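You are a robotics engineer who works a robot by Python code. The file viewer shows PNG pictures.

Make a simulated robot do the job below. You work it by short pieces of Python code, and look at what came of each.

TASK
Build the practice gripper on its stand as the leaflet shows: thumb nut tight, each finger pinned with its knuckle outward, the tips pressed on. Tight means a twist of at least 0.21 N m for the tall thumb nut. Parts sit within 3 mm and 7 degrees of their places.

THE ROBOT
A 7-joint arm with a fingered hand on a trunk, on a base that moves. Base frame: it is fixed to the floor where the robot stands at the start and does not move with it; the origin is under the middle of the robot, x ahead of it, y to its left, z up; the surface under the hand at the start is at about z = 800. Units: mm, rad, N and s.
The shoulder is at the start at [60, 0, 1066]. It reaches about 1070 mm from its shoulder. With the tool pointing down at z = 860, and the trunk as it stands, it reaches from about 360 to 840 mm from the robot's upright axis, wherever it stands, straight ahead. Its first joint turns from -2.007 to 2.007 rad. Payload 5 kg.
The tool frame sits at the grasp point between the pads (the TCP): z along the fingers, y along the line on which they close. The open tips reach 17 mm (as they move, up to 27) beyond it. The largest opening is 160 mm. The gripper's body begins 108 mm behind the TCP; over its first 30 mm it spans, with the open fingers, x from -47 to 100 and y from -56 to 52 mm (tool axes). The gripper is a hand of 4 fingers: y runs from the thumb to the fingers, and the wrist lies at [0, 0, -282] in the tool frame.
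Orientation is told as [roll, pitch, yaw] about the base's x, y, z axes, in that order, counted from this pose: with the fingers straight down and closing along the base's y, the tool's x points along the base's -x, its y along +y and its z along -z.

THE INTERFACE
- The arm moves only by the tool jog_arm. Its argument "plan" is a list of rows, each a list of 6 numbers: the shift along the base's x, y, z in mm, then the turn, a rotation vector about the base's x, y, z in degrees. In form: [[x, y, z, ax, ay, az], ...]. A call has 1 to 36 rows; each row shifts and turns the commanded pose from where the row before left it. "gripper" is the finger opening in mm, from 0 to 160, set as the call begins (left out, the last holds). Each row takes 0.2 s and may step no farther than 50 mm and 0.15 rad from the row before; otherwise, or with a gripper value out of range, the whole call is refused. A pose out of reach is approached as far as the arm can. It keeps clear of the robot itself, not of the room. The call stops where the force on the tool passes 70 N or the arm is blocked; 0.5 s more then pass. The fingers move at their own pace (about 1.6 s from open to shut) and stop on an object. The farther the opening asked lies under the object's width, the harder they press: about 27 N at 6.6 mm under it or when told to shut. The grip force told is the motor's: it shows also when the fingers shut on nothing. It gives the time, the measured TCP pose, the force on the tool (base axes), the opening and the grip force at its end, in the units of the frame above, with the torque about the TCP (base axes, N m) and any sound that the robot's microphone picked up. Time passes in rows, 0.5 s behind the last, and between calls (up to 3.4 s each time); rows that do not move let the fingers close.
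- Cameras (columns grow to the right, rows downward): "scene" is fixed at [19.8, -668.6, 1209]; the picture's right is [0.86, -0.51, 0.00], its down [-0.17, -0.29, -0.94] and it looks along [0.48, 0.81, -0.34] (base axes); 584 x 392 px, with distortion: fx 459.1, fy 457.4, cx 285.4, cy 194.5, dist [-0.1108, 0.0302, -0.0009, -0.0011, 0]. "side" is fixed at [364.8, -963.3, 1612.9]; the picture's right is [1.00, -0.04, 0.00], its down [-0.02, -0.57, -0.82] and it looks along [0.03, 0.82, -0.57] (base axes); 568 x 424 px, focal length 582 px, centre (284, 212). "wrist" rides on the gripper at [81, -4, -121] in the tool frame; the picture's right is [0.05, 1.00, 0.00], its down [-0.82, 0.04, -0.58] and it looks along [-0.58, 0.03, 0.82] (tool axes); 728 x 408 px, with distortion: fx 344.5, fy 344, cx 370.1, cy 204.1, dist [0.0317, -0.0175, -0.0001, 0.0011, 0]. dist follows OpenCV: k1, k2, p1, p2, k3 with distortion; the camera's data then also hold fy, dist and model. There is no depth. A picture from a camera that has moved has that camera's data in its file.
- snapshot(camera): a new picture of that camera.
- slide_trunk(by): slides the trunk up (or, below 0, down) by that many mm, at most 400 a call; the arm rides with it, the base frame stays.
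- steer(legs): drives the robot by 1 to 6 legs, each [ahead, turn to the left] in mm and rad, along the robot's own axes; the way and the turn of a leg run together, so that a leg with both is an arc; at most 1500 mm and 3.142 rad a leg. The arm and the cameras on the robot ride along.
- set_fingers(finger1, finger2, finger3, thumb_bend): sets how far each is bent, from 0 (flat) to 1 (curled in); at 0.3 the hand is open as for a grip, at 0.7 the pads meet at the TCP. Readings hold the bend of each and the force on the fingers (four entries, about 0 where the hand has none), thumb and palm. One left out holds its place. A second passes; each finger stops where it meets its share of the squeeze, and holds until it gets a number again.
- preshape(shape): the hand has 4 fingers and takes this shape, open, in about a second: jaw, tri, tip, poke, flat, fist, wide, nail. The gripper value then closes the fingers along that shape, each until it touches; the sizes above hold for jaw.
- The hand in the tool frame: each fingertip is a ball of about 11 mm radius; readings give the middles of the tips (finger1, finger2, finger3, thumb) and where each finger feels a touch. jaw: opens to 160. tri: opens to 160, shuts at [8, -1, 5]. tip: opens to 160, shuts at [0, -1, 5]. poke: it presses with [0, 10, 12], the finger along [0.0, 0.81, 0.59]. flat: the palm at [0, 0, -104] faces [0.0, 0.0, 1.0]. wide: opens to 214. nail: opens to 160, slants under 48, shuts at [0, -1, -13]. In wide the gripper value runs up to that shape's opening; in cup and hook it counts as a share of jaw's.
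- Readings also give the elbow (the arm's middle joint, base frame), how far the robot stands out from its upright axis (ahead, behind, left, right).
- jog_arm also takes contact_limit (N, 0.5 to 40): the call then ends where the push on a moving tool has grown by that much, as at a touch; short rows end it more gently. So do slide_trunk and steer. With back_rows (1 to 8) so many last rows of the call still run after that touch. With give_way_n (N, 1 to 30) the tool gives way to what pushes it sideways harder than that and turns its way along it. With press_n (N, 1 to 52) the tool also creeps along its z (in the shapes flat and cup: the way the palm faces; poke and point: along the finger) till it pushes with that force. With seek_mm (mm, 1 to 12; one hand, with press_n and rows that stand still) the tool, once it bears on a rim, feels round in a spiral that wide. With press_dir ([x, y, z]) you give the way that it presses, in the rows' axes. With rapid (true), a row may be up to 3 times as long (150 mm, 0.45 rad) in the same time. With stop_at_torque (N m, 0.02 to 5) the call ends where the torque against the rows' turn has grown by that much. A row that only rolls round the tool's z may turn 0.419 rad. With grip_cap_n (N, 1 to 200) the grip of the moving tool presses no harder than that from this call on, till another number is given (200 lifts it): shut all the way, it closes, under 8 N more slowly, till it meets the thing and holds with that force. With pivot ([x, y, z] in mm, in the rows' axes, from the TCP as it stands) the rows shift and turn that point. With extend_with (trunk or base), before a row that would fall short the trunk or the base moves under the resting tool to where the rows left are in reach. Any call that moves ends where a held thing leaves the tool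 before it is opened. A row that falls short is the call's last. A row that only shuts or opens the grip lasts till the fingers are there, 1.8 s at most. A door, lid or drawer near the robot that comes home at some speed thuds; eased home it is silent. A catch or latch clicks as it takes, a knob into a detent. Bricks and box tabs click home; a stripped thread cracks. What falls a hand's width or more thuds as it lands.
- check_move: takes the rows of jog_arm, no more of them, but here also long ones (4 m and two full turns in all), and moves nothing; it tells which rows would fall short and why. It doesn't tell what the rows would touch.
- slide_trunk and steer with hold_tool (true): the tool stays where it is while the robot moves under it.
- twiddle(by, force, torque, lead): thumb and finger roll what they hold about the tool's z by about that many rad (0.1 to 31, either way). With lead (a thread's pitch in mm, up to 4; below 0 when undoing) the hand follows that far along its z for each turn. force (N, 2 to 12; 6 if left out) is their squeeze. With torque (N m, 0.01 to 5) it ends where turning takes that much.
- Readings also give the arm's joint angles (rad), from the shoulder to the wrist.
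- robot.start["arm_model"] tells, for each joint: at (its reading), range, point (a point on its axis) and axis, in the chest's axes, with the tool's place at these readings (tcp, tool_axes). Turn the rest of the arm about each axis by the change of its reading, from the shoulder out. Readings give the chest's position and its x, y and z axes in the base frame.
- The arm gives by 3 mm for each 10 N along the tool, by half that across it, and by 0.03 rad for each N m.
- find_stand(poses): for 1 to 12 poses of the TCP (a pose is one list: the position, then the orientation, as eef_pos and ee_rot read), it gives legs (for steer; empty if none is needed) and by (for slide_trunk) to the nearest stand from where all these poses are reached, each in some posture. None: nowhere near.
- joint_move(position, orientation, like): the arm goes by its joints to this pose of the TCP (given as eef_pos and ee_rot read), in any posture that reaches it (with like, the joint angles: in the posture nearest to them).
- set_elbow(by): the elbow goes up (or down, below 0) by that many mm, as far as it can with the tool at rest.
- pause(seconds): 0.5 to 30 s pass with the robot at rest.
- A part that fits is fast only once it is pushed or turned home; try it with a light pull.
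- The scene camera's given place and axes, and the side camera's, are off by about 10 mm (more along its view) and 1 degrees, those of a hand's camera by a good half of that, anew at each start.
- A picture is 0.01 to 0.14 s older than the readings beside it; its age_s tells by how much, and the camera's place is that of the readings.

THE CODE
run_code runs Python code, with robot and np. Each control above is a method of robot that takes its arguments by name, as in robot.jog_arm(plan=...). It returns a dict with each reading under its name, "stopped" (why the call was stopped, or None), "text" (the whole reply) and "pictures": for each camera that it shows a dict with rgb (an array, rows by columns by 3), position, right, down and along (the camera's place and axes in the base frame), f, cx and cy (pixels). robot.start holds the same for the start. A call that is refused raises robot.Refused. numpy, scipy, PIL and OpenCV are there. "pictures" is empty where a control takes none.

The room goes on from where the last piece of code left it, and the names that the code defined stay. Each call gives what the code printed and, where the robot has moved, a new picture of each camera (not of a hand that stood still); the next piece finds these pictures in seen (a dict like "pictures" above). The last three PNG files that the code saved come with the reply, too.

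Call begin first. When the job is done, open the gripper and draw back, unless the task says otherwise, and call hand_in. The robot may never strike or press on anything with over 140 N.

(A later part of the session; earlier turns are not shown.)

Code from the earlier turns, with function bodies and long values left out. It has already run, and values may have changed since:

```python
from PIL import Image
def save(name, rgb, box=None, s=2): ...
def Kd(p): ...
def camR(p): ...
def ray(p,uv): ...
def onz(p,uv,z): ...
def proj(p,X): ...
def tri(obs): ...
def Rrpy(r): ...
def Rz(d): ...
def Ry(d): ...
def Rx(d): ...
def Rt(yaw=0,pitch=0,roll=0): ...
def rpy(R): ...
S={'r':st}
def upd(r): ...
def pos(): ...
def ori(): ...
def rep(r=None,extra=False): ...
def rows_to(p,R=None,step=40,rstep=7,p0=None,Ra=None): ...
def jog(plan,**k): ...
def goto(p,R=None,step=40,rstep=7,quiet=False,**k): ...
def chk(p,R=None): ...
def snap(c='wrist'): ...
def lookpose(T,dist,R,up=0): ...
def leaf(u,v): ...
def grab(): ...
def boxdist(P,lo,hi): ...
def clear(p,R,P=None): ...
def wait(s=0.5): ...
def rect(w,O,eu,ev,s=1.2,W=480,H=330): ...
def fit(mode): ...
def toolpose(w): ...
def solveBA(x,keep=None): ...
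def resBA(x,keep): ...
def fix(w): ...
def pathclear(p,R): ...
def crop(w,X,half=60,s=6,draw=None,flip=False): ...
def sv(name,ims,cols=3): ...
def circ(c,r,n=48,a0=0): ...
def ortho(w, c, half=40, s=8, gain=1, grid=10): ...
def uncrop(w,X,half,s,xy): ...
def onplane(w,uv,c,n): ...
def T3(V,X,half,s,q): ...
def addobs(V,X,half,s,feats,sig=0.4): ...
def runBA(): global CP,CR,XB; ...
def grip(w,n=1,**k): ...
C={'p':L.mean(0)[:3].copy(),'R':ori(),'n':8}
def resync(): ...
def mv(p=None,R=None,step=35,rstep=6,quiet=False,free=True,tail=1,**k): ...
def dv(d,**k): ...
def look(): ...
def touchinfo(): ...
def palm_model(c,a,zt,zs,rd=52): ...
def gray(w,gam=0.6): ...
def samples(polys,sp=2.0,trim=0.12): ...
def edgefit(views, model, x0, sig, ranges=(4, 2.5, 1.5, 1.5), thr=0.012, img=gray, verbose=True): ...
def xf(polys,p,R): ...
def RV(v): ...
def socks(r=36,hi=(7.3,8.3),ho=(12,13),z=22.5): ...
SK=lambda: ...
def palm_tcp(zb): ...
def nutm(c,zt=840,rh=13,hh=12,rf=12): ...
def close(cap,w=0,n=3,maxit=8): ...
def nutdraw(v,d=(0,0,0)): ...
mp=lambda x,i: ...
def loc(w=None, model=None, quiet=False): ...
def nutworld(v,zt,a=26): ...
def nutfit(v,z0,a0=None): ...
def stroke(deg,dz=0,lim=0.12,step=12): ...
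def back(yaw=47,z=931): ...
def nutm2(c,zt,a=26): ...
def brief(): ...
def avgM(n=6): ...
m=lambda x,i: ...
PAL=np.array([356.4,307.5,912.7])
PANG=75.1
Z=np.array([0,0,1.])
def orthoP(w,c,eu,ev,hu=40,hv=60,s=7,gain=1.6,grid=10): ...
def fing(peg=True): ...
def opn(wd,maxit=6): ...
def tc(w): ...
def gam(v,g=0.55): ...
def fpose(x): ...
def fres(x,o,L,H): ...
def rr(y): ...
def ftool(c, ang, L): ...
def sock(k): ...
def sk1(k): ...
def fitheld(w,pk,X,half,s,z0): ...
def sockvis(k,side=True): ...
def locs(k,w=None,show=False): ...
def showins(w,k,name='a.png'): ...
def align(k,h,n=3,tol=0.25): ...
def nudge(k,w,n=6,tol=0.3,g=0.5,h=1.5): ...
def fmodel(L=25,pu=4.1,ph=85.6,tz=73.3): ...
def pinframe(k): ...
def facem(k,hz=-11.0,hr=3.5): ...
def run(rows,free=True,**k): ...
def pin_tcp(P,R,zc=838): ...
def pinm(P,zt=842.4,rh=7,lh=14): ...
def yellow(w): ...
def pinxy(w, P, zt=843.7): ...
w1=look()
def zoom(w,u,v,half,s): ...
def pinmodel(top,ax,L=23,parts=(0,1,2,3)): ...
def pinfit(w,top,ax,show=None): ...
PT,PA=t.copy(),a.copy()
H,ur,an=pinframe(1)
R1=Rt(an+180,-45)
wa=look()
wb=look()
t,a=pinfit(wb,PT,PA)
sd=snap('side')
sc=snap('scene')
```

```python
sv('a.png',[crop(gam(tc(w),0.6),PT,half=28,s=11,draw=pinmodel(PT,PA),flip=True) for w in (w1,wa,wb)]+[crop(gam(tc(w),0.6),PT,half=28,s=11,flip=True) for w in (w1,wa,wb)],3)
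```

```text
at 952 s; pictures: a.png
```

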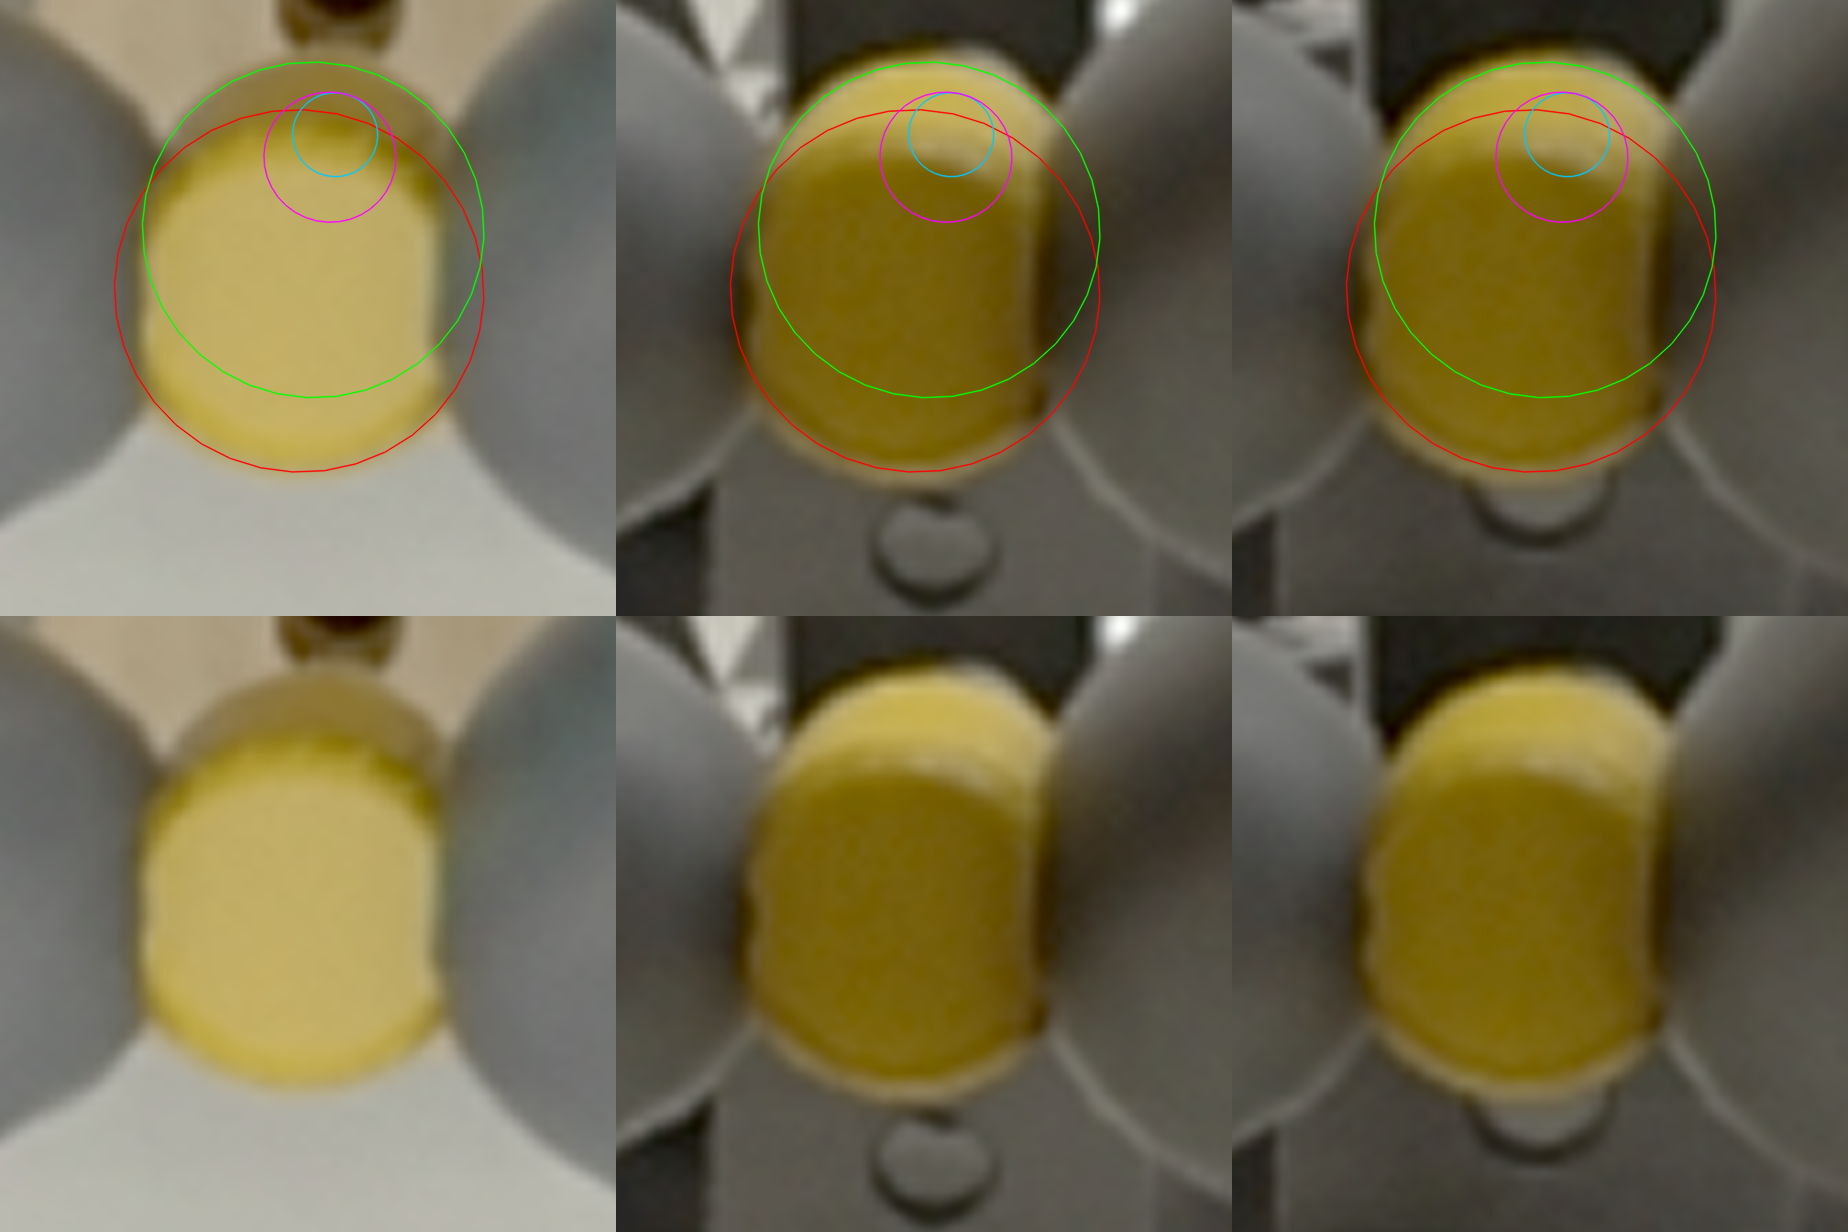

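```python
PT=np.array([2.85,0.1,1.6]); PA=np.array([-0.707,-0.01,0.707])
def arc(r,z,a0,a1,n=12):
    a=np.radians(np.linspace(a0,a1,n)); return np.c_[r*np.cos(a),r*np.sin(a),z+0*a]
def discm(k,zb=-36.4,zt=-22.4,r=53):
    # relative to PAL, palm frame; near bottom arc, side silhouettes
    M=[arc(r,zb,-72,-25),arc(r,zb,25,72),np.array([arc(r,zt-2,76,76,1)[0],arc(r,zb+2,76,76,1)[0]]),np.array([arc(r,zt-2,-76,-76,1)[0],arc(r,zb+2,-76,-76,1)[0]])]
    return [q@Rz(120*k).T for q in M]
sv('a.png',[crop(gam(w,0.5),H-[0,0,10],half=90,s=5,draw=xf(discm(1)+facem(1),PAL,Rz(PANG)),flip=True) for w in (wa,wb)],2)
```

```text
at 952 s; pictures: a.png
```

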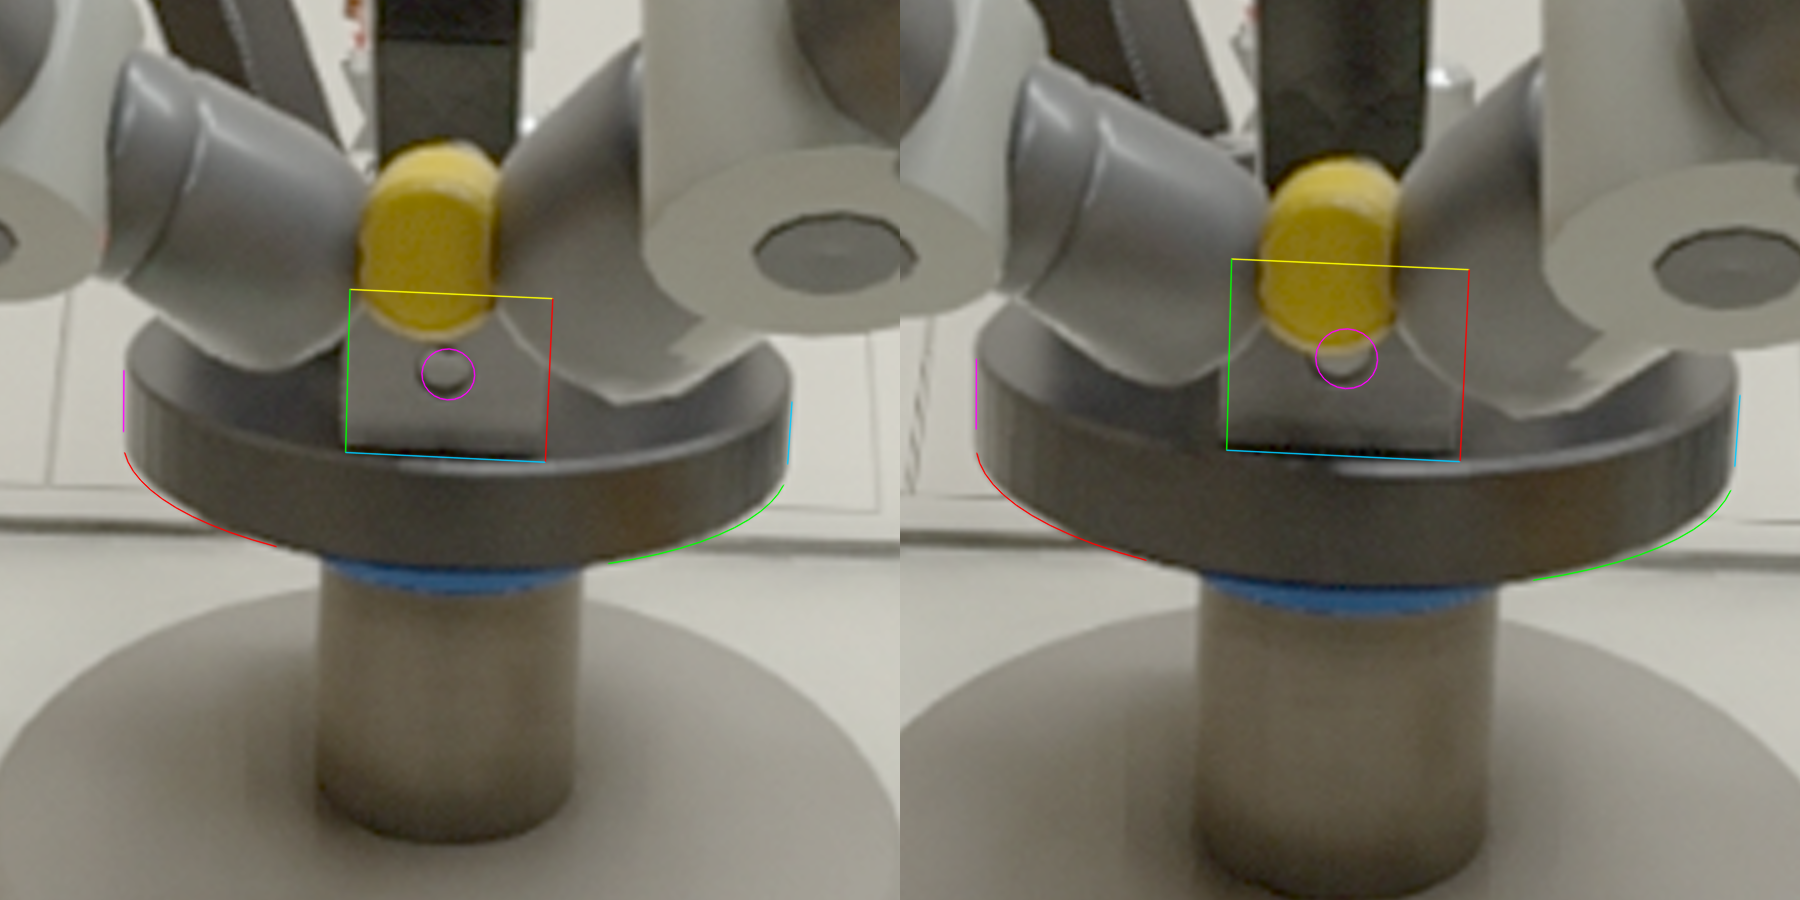

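```python
def dfit(w,k,verbose=False):
    H,ur,an=pinframe(k); ut=np.cross(Z,ur)
    mm=lambda x,i: xf(discm(k,zb=-35.8),PAL+x[0]*ur+x[1]*ut+x[2]*Z,Rz(PANG))
    x=edgefit([w],mm,np.zeros(3),[0.7,3,3],verbose=verbose)
    return x[0]*ur+x[1]*ut+x[2]*Z,x
k=1; ut=np.cross(Z,ur)
ims=[]
for w in (wa,wb):
    d,x=dfit(w,1,True)
    ims.append(crop(gam(w,0.5),H,half=20,s=20,draw=xf(facem(1,hz=-10.5,hr=3.7),PAL+d,Rz(PANG))+[(H+d+[0,0,0.5])[None]],flip=True))
sv('a.png',ims,2)
```

```text
fit [-1.48  0.03 -0.7 ] n 34 med px 0.16396064695841786 sd [0.33 0.06 0.2 ]
fit [-0.63 -0.34 -0.31] n 33 med px 0.11703211272834438 sd [0.25 0.05 0.15]
at 952 s; pictures: a.png
```

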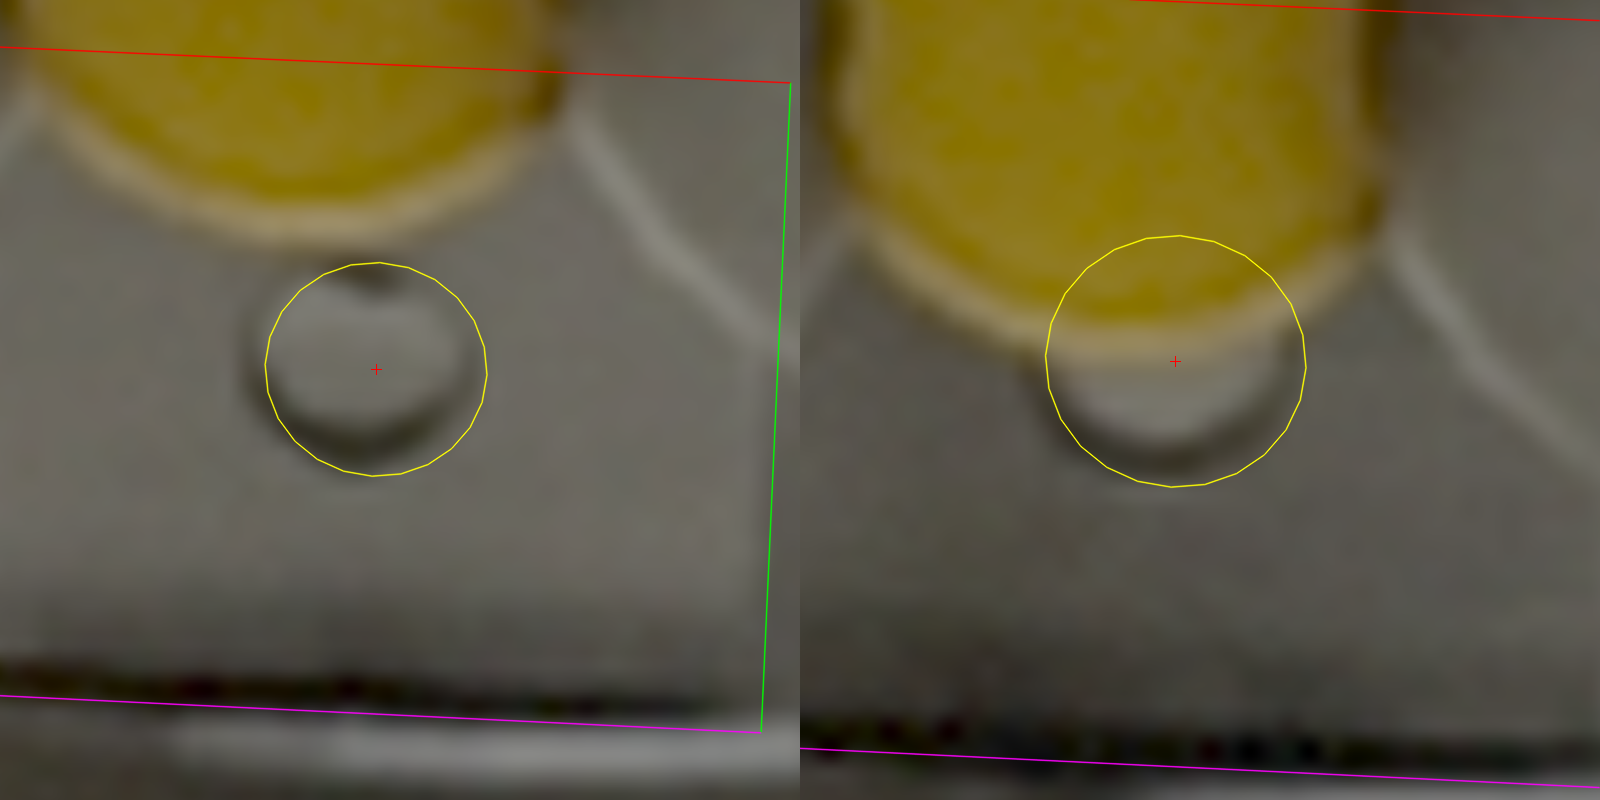

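```python
HO={0:(0,0.8),1:(-0.4,0.8),2:(0,0.8)}
def perr(k,w=None,L=36):
    w=w or look(); H,ur,an=pinframe(k); ut=np.cross(Z,ur)
    d,x=dfit(w,k); hole=H+d+HO[k][0]*ut+HO[k][1]*Z
    tip=w['p']+w['R']@(PT+L*PA); e=tip-hole; ax=w['R']@PA
    w['e']=np.array([e@ur,e@ut,e[2]]); w['d']=d
    print('tip err (rad,tan,z)',w['e'].round(2),'axis tan,z deg',np.degrees([ax@ut,ax[2]]).round(1),'disc',x.round(2))
    return w
hole=H-0.4*ut+0.5*Z
mv(hole+ur*8-R1@(PT+36*PA),R1,step=5,tail=2)
w=perr(1); w=perr(1)
Image.fromarray(crop(gam(w,0.5),H-[0,0,10],half=90,s=5,draw=xf(discm(1)+facem(1),PAL+w['d'],Rz(PANG)),flip=True)).save('a.png')
sd=snap('side');sc=snap('scene')
sv('b.png',[zoom(gam(sc),*proj(sc,H)[0],30,12),zoom(gam(sd),*proj(sd,H)[0],30,12)],2)
```

```text
t 954.1 pos [268.3, 284.3, 904.4] rpy [ -0.1 -44.9  15.4] F [-0.3, 0.1, -0.1] M [0.04, 0.01, -0.02] w 9.8 gf 11.8 stop None
tip err (rad,tan,z) [ 7.92 -0.24 -0.66] axis tan,z deg [ 0.4 -0.1] disc [-0.55  0.02 -0.88]
tip err (rad,tan,z) [ 7.81 -0.22 -0.69] axis tan,z deg [ 0.4 -0.1] disc [-0.41  0.1  -0.8 ]
at 955 s; pictures: scene, wrist, side, a.png, b.png
```

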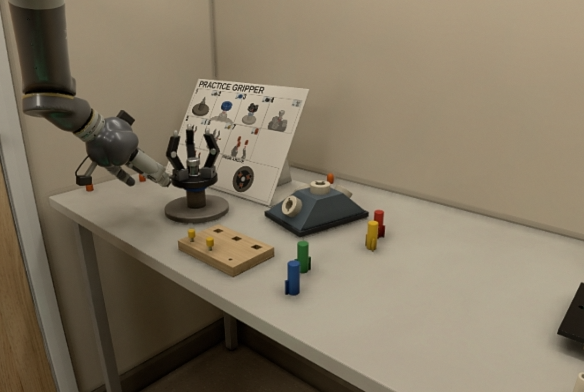

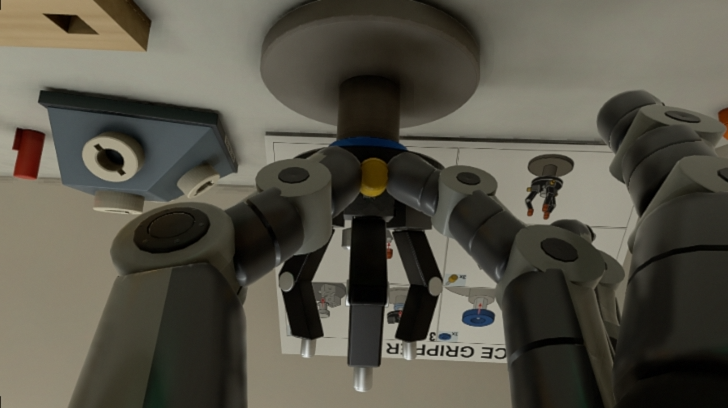

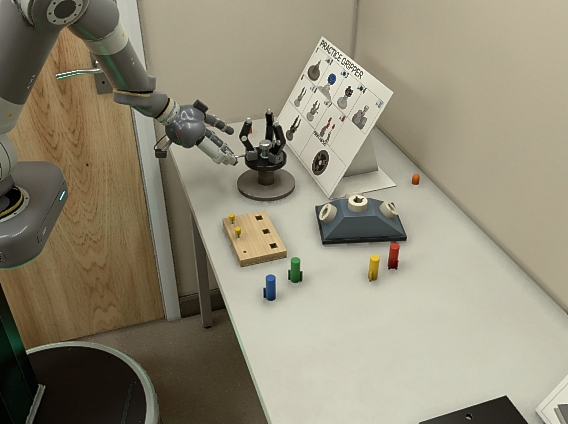

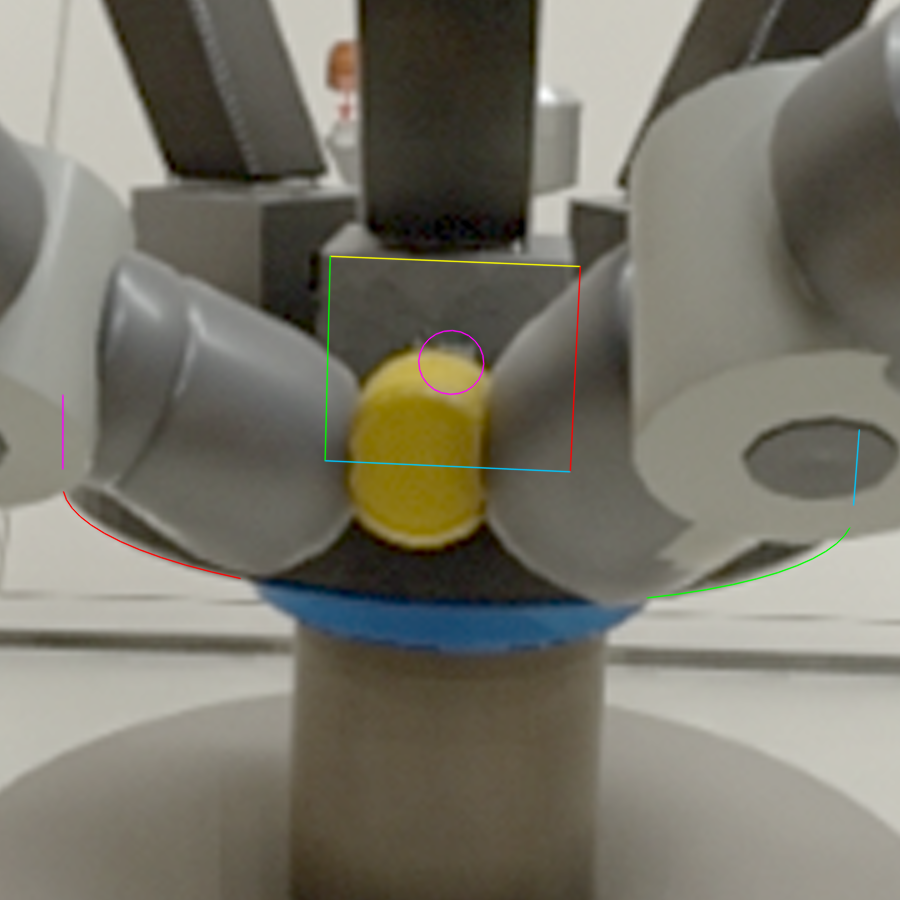

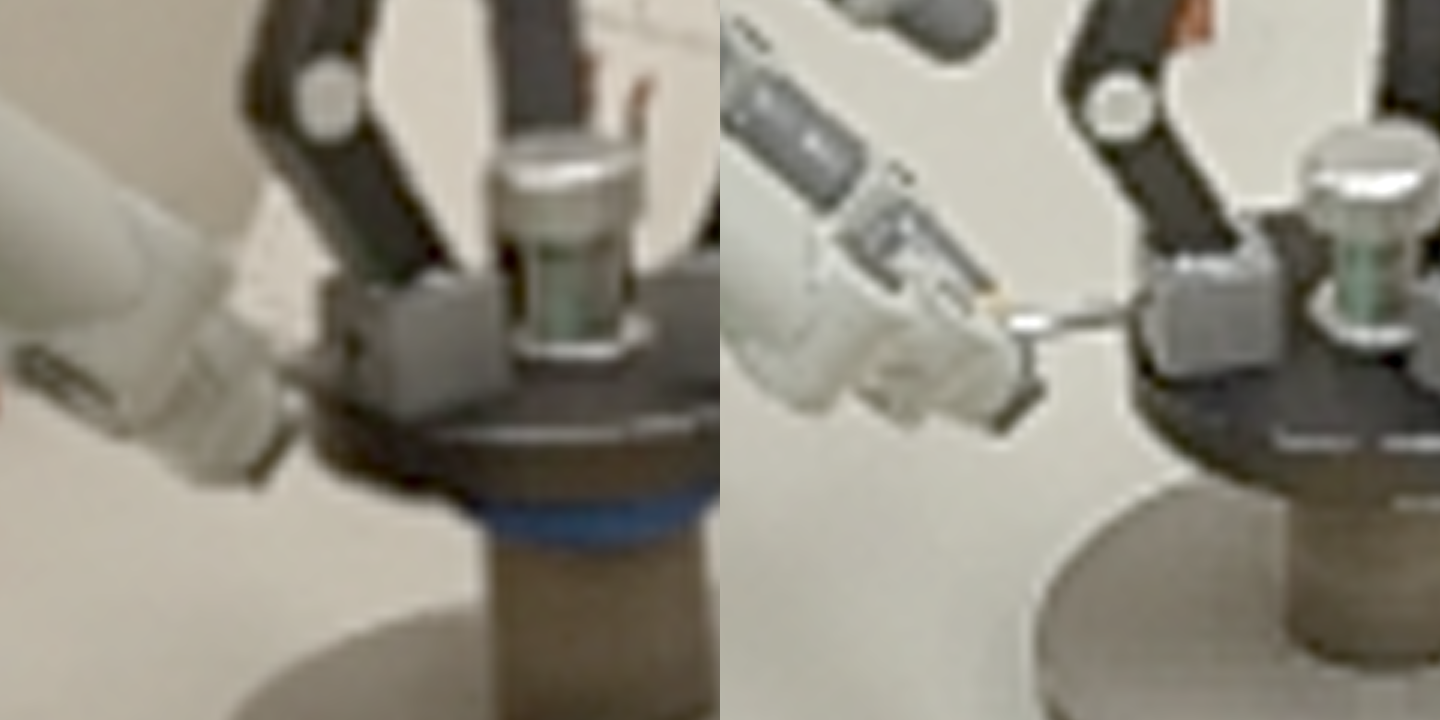

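```python
def fr(k):
    r=S['r']; H,ur,an=pinframe(k); ut=np.cross(Z,ur); F=np.array(r['force']); 
    tip=pos()+ori()@(PT+36*PA)-H
    print('tip',np.round([tip@ur,tip@ut,tip[2]],1),'F(rad,tan,z)',np.round([F@ur,F@ut,F[2]],1),r['stopped'],r['finger forces'][1],r['finger forces'][4])
dv(-0.3*ut+0.4*Z-ur*3,step=1.5,tail=2,quiet=True); fr(1)
for i in range(3):
    r=run([list(-ur*1.0)+[0,0,0]]*4,contact_limit=2.5,free=False); fr(1)
    if r['stopped']: break
w=look(); fr(1)
Image.fromarray(crop(gam(w,0.5),H,half=45,s=10,draw=xf(facem(1),PAL,Rz(PANG)),flip=True)).save('a.png')
sd=snap('side');sc=snap('scene')
sv('b.png',[zoom(gam(sc),*proj(sc,H)[0],30,12),zoom(gam(sd),*proj(sd,H)[0],30,12)],2)
```

```text
tip [ 5.8 -1.2 -0.4] F(rad,tan,z) [ 0.5 -0.  -0.7] None 10.2 10.0
tip [1.2 0.1 0.1] F(rad,tan,z) [-0.6  0.6  0.4] None 9.4 9.2
tip [-1.9 -2.  -0.5] F(rad,tan,z) [ 0.5  0.2 -0.4] None 8.2 8.0
tip [-7.7 -1.4  0.8] F(rad,tan,z) [-0.4 -0.5  0.1] None 8.1 8.0
tip [-7.6 -1.4  0.6] F(rad,tan,z) [-0.2 -0.  -0.1] None 8.1 8.2
at 960 s; pictures: scene, wrist, side, a.png, b.png
```

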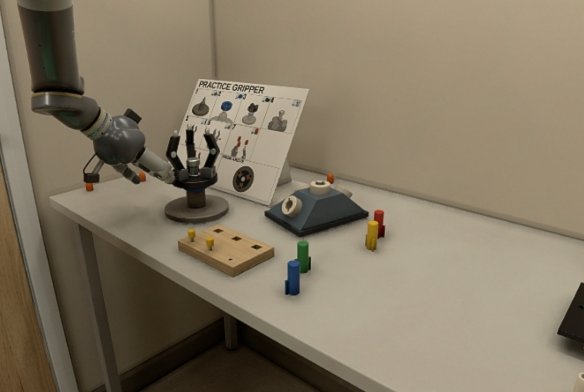

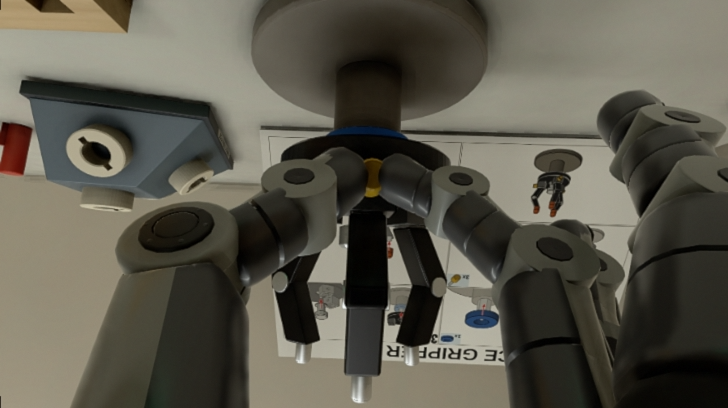

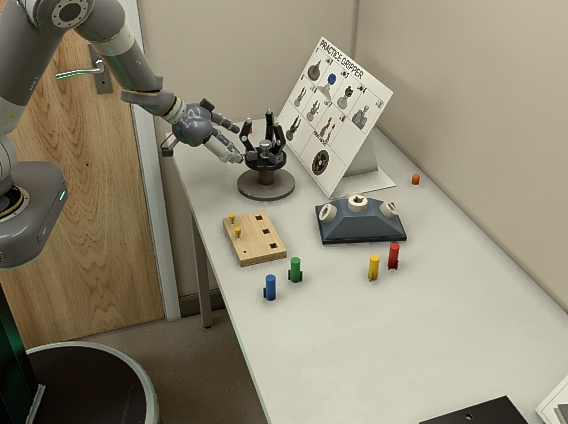

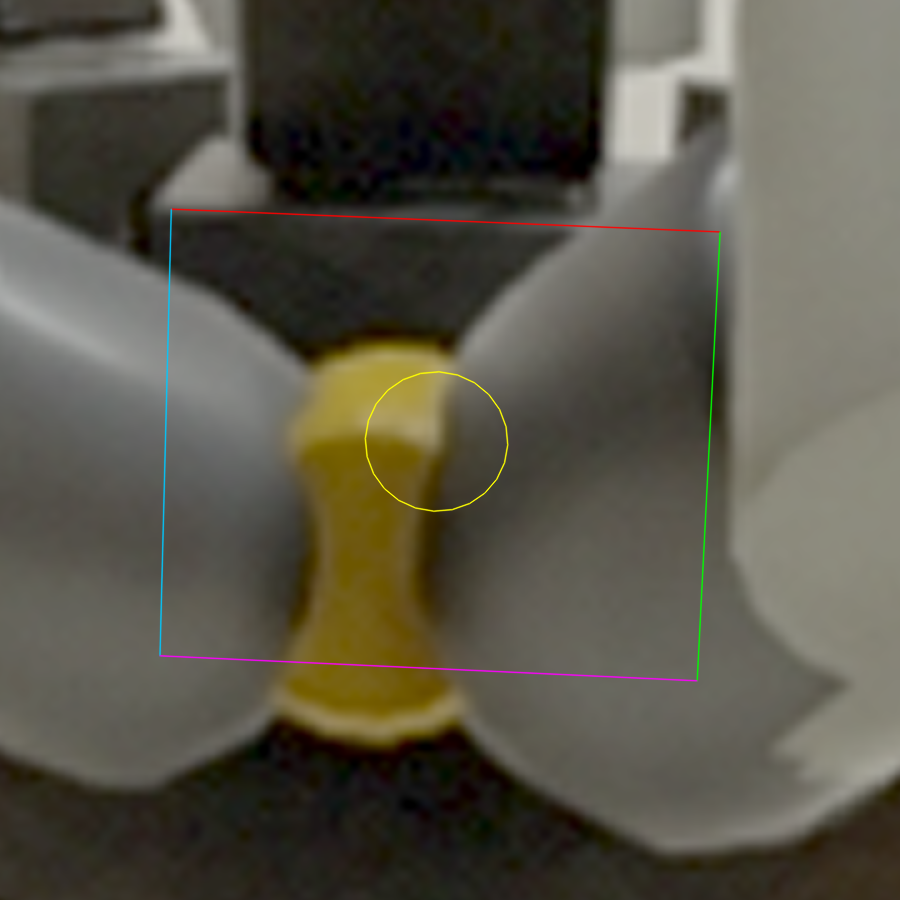

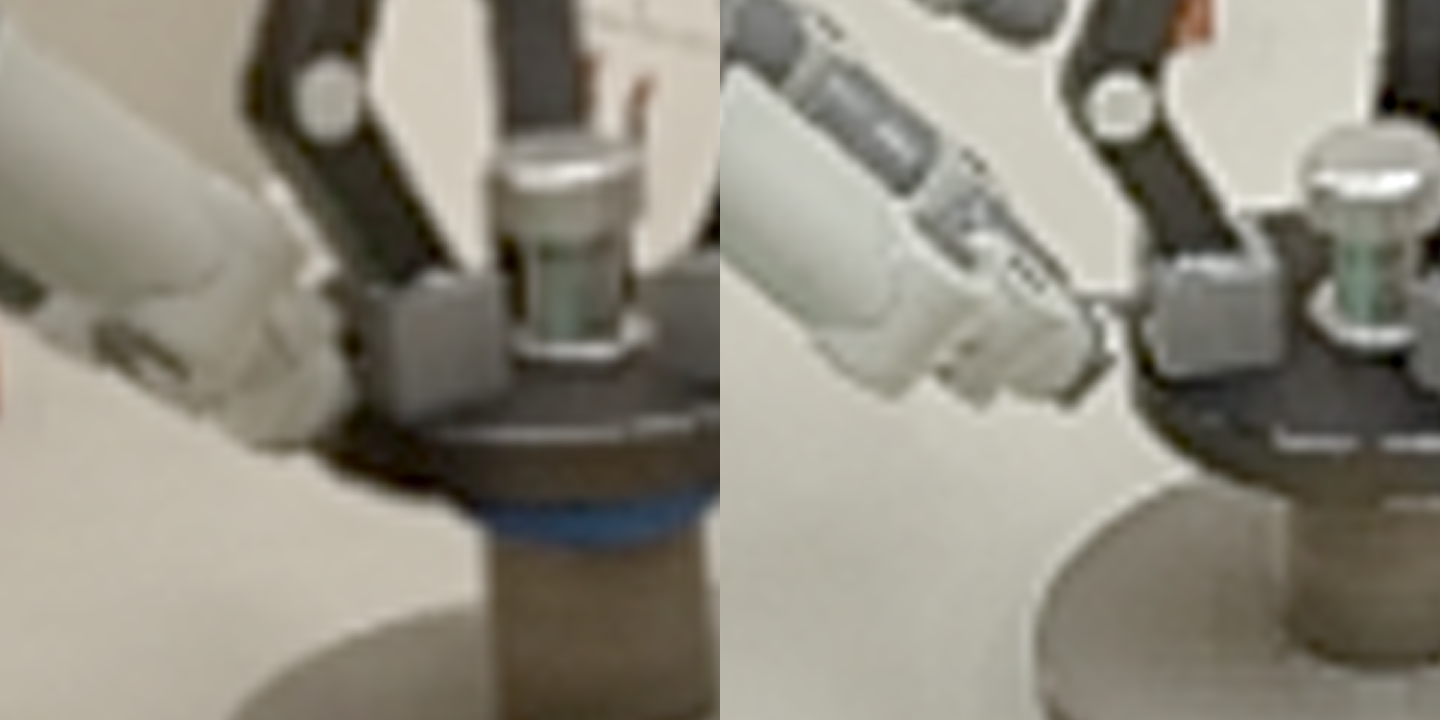

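```python
rep(); touchinfo()
for i in range(2):
    r=run([list(-ur*1.0)+[0,0,0]]*4,contact_limit=3,free=False); fr(1); touchinfo()
    if r['stopped']: break
w=look(); fr(1)
Image.fromarray(crop(gam(w,0.5),H,half=45,s=10,draw=xf(facem(1),PAL,Rz(PANG)),flip=True)).save('a.png')
sd=snap('side');sc=snap('scene')
sv('b.png',[zoom(gam(sc),*proj(sc,H)[0],30,12),zoom(gam(sd),*proj(sd,H)[0],30,12)],2)
```

```text
t 960.0 pos [282.8, 289.2, 905.5] rpy [ -0.2 -44.9  15.5] F [0.2, 0.1, -0.1] M [0.02, 0.0, 0.01] w 8.8 gf 12.2 stop None
['mean force: [-0.29, -0.1, -0.22]', 'width: 8.8', 'finger_force: 12.2', 'finger forces: [0.1, 8.1, 0.0, 0.1, 8.2, 0.0]', 'fingertips: [[30.1, 93.8, 4.3], [0.1, 11.0, 5.1], [-30.3, 93.8, 5.2], [-0.4, -13.9, 2.8]]', 'touch: [-, [0.2, 6.2, 5.0], -, [0.8, -7.2, 3.0]]']
tip [-11.7  -0.5  -0.7] F(rad,tan,z) [-0.2 -0.3 -0.5] None 8.1 8.2
['width: 8.8', 'finger_force: 12.0', 'finger forces: [0.0, 8.1, 0.0, 0.0, 8.2, 0.0]', 'fingertips: [[30.1, 93.8, 4.3], [0.1, 11.0, 5.1], [-30.3, 93.8, 5.2], [-0.4, -13.9, 2.8]]', 'touch: [-, [-0.5, 5.7, 3.9], -, [0.3, -7.3, 3.6]]']
tip [-15.5  -1.9  -0.9] F(rad,tan,z) [-0.  -0.4 -1.2] None 8.0 7.9
['width: 8.7', 'finger_force: 11.6', 'finger forces: [0.0, 8.0, 0.0, 0.0, 7.9, 0.0]', 'fingertips: [[30.1, 93.8, 4.3], [0.1, 11.0, 5.1], [-30.3, 93.8, 5.2], [-0.4, -13.9, 2.8]]', 'touch: [-, [-0.1, 6.2, 4.0], -, [0.5, -7.3, 2.8]]']
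tip [-15.5  -1.9  -0.8] F(rad,tan,z) [-0.1 -0.4  0.5] None 8.0 8.0
at 963 s; pictures: scene, wrist, side, a.png, b.png
```

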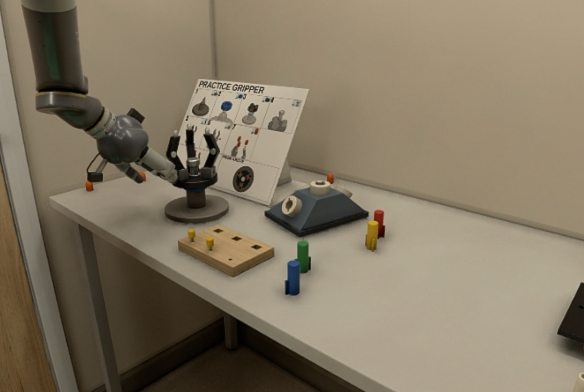

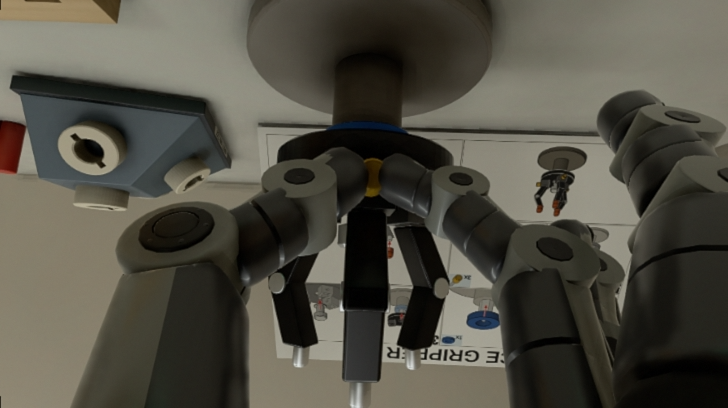

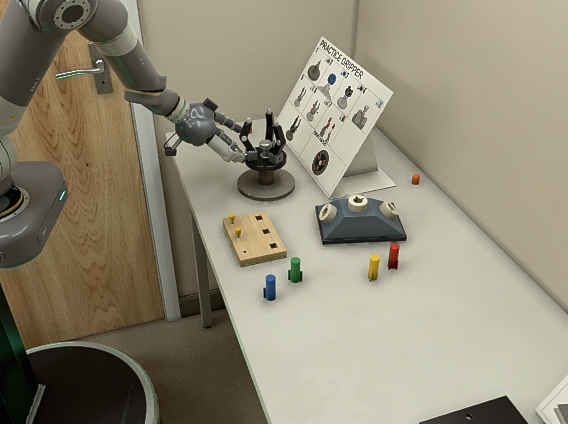

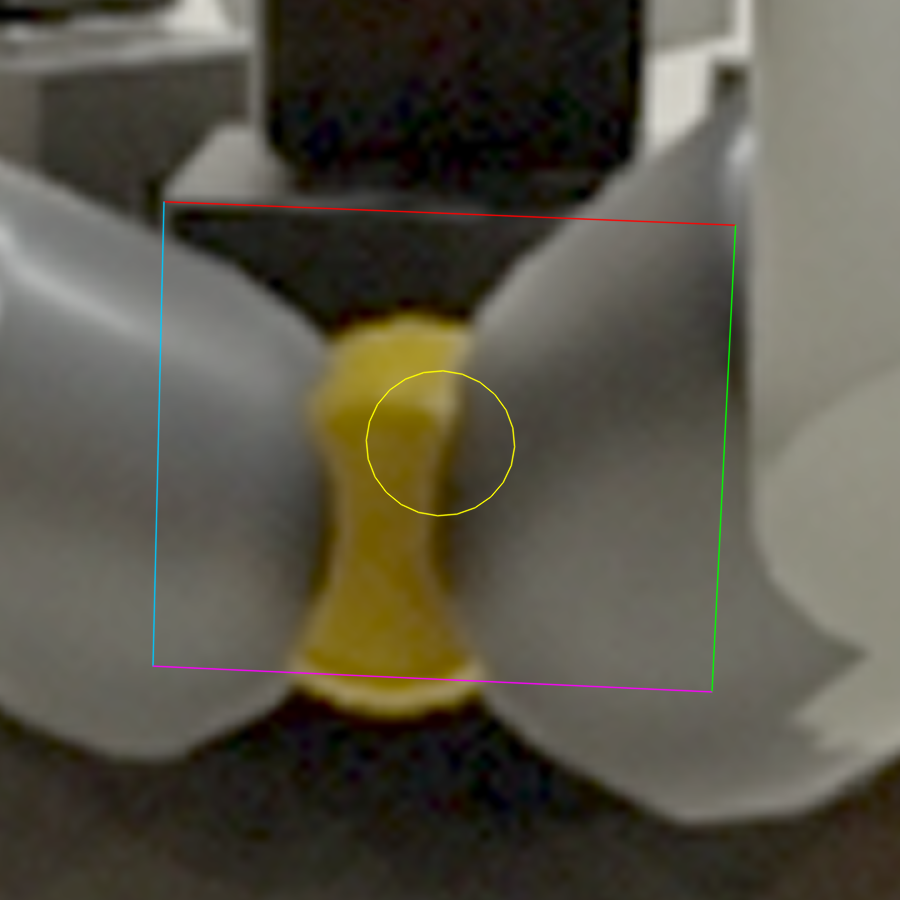

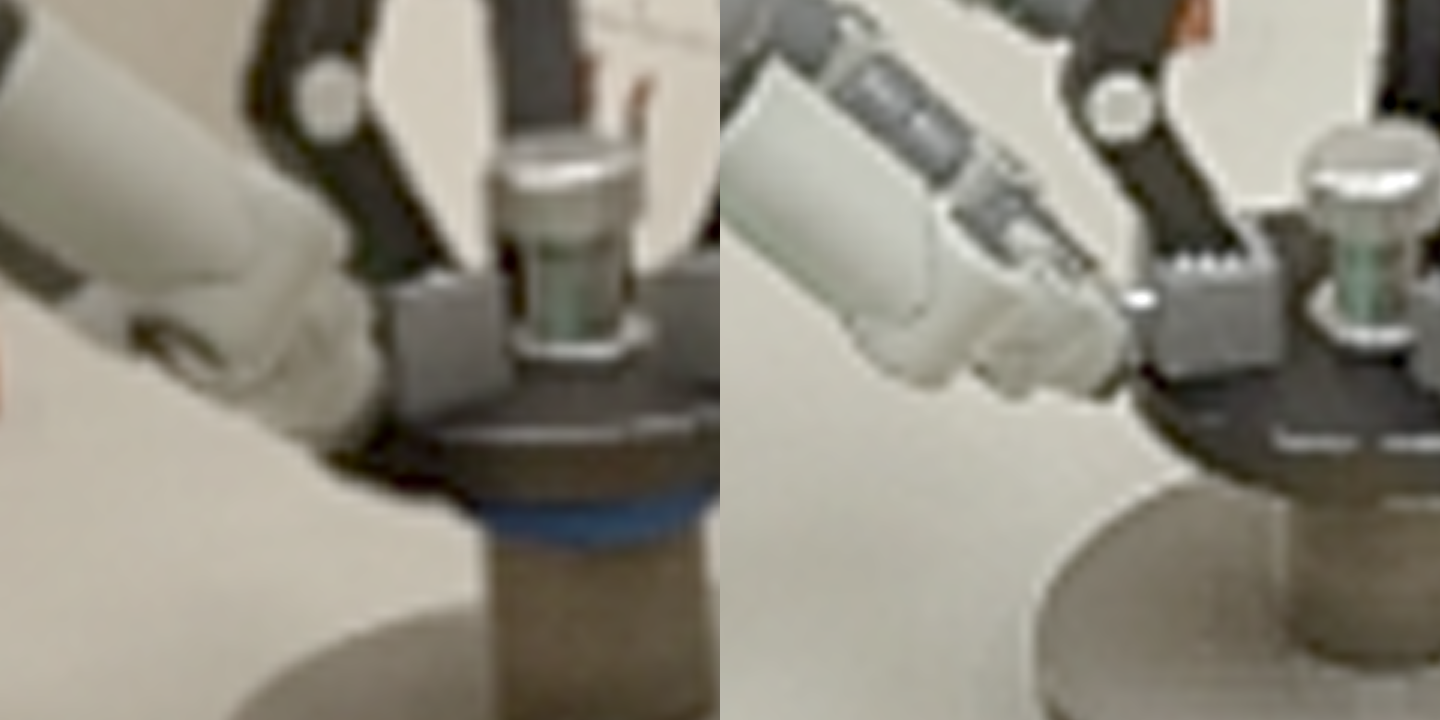

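```python
for i in range(4):
    r=run([list(-ur*0.8)+[0,0,0]]*4,contact_limit=3,free=False); fr(1); touchinfo()
    if r['stopped']: break
w=look(); fr(1); print(avgM(3))
Image.fromarray(crop(gam(w,0.5),H,half=45,s=10,draw=xf(facem(1),PAL,Rz(PANG)),flip=True)).save('a.png')
sd=snap('side');sc=snap('scene')
sv('b.png',[zoom(gam(sc),*proj(sc,H)[0],30,12),zoom(gam(sd),*proj(sd,H)[0],30,12)],2)
```

```text
tip [-20.   -2.2  -1.5] F(rad,tan,z) [ 0.7 -0.3  0.5] None 7.7 7.7
['width: 8.3', 'finger_force: 12.3', 'finger forces: [0.1, 7.7, 0.0, 0.0, 7.7, 0.0]', 'fingertips: [[30.1, 93.8, 4.3], [0.1, 11.0, 5.1], [-30.3, 93.8, 5.2], [-0.4, -13.9, 2.8]]', 'touch: [-, [0.4, 5.7, 4.2], -, [0.0, -6.9, 2.7]]']
tip [-20.8  -2.6   4. ] F(rad,tan,z) [ 2.  -0.9  7.7] stopped in row 4: the force on the tool changed by as much as was asked; the commanded pose now lies on the row's line, as far along as the tool got 9.3 9.0
['width: 6.9', 'finger_force: 11.8', 'finger forces: [0.1, 9.3, 0.1, 0.0, 9.0, 0.0]', 'fingertips: [[30.1, 93.8, 4.3], [0.0, 7.9, 3.5], [-30.3, 93.8, 5.2], [0.7, -12.9, 1.7]]', 'touch: [-, [0.9, 4.0, 6.0], -, [2.5, -6.5, 5.4]]', "stopped in row 4: the force on the tool changed by as much as was asked; the commanded pose now lies on the row's line, as far along as the tool got"]
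tip [-17.8  -3.9   4. ] F(rad,tan,z) [ 2.8 -2.8  8. ] None 8.1 8.8
[-0.    0.02 -0.01 -6.07 -1.67  8.27]
at 968 s; pictures: scene, wrist, side, a.png, b.png
```

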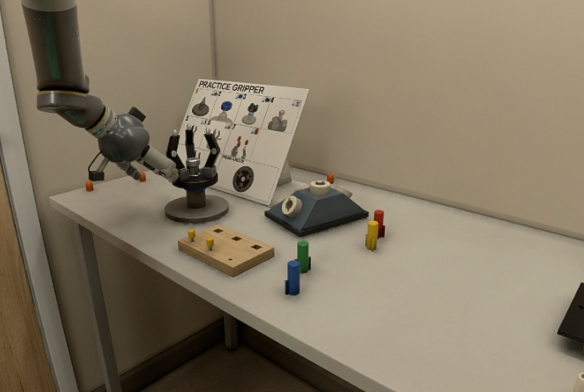

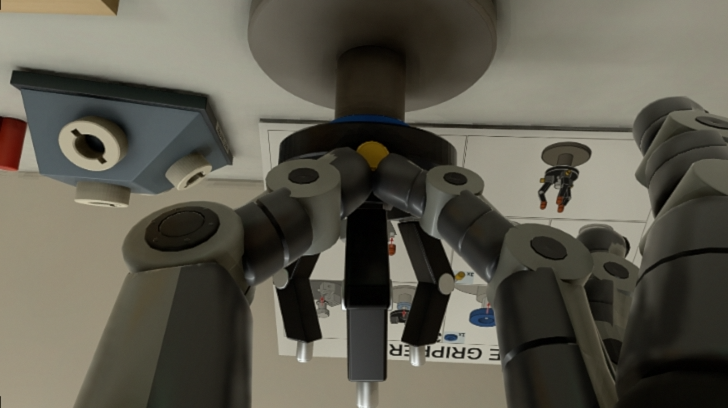

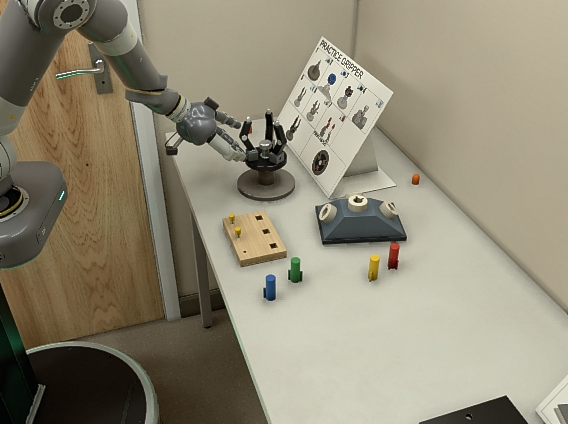

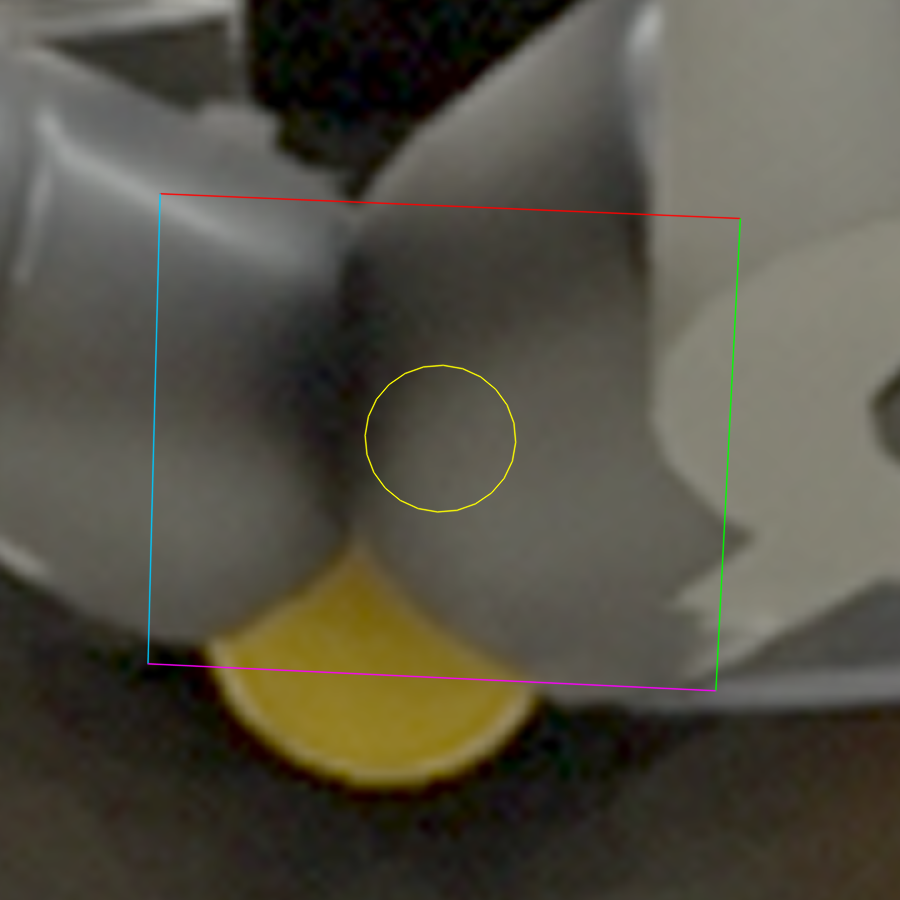

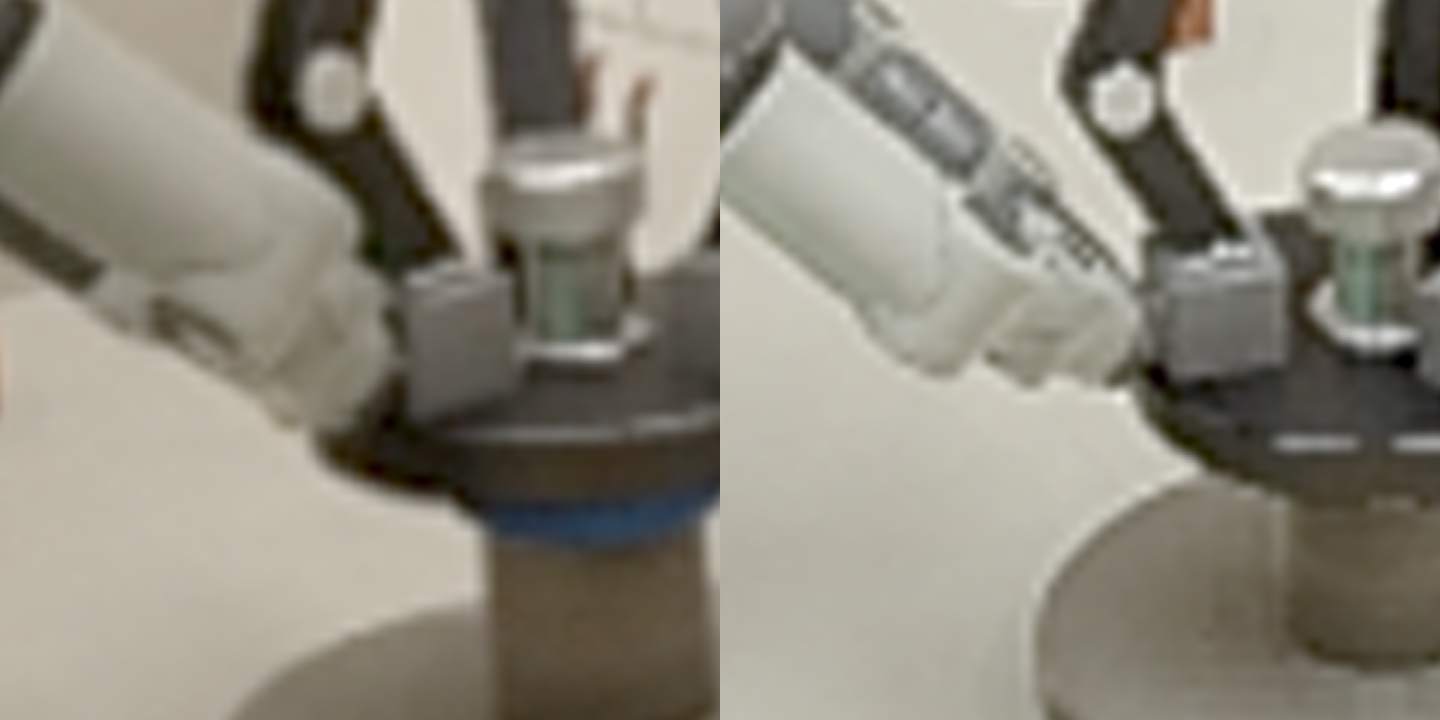

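```python
opn(26)
resync()
dv(ur*25+[0,0,15],step=5)
dv(ur*15+[0,0,15],step=10)
w=look(); wc=w
d,x=dfit(w,1,True)
Image.fromarray(crop(gam(w,0.5),H,half=90,s=5,draw=xf(discm(1)+facem(1),PAL+d,Rz(PANG)),flip=True)).save('a.png')
sd=snap('side');sc=snap('scene')
sv('b.png',[zoom(gam(sc),*proj(sc,H)[0],30,12),zoom(gam(sd),*proj(sd,H)[0],30,12)],2)
```

```text
t 970.5 pos [294.0, 291.3, 906.3] rpy [ -0.2 -45.   15.1] F [-0.4, 0.8, 0.8] M [0.04, -0.01, -0.02] w 27.0 gf 0.0 stop None
['mean force: [-0.63, 0.03, 1.71]', 'width: 27.0', 'finger_force: 0.0', 'finger forces: [0.0, 0.0, 0.1, 0.1, 0.0, 0.1]', 'fingertips: [[30.2, 125.6, -14.8], [-0.2, 22.7, 5.6], [-29.6, 119.0, -9.8], [0.2, -26.4, 3.6]]']
t 972.4 pos [270.9, 286.5, 919.5] rpy [ -0.2 -45.   15.1] F [0.6, -0.3, 0.3] M [0.01, 0.01, -0.01] w 27.0 gf 0.1 stop None
t 973.7 pos [257.5, 284.1, 934.9] rpy [ -0.2 -45.   15.1] F [0.4, -0.2, -0.4] M [0.01, 0.01, 0.0] w 27.0 gf 0.0 stop None
fit [-2.12 -0.47 -1.62] n 33 med px 0.24372626799592462 sd [0.29 0.06 0.2 ]
at 974 s; pictures: scene, wrist, side, a.png, b.png
```

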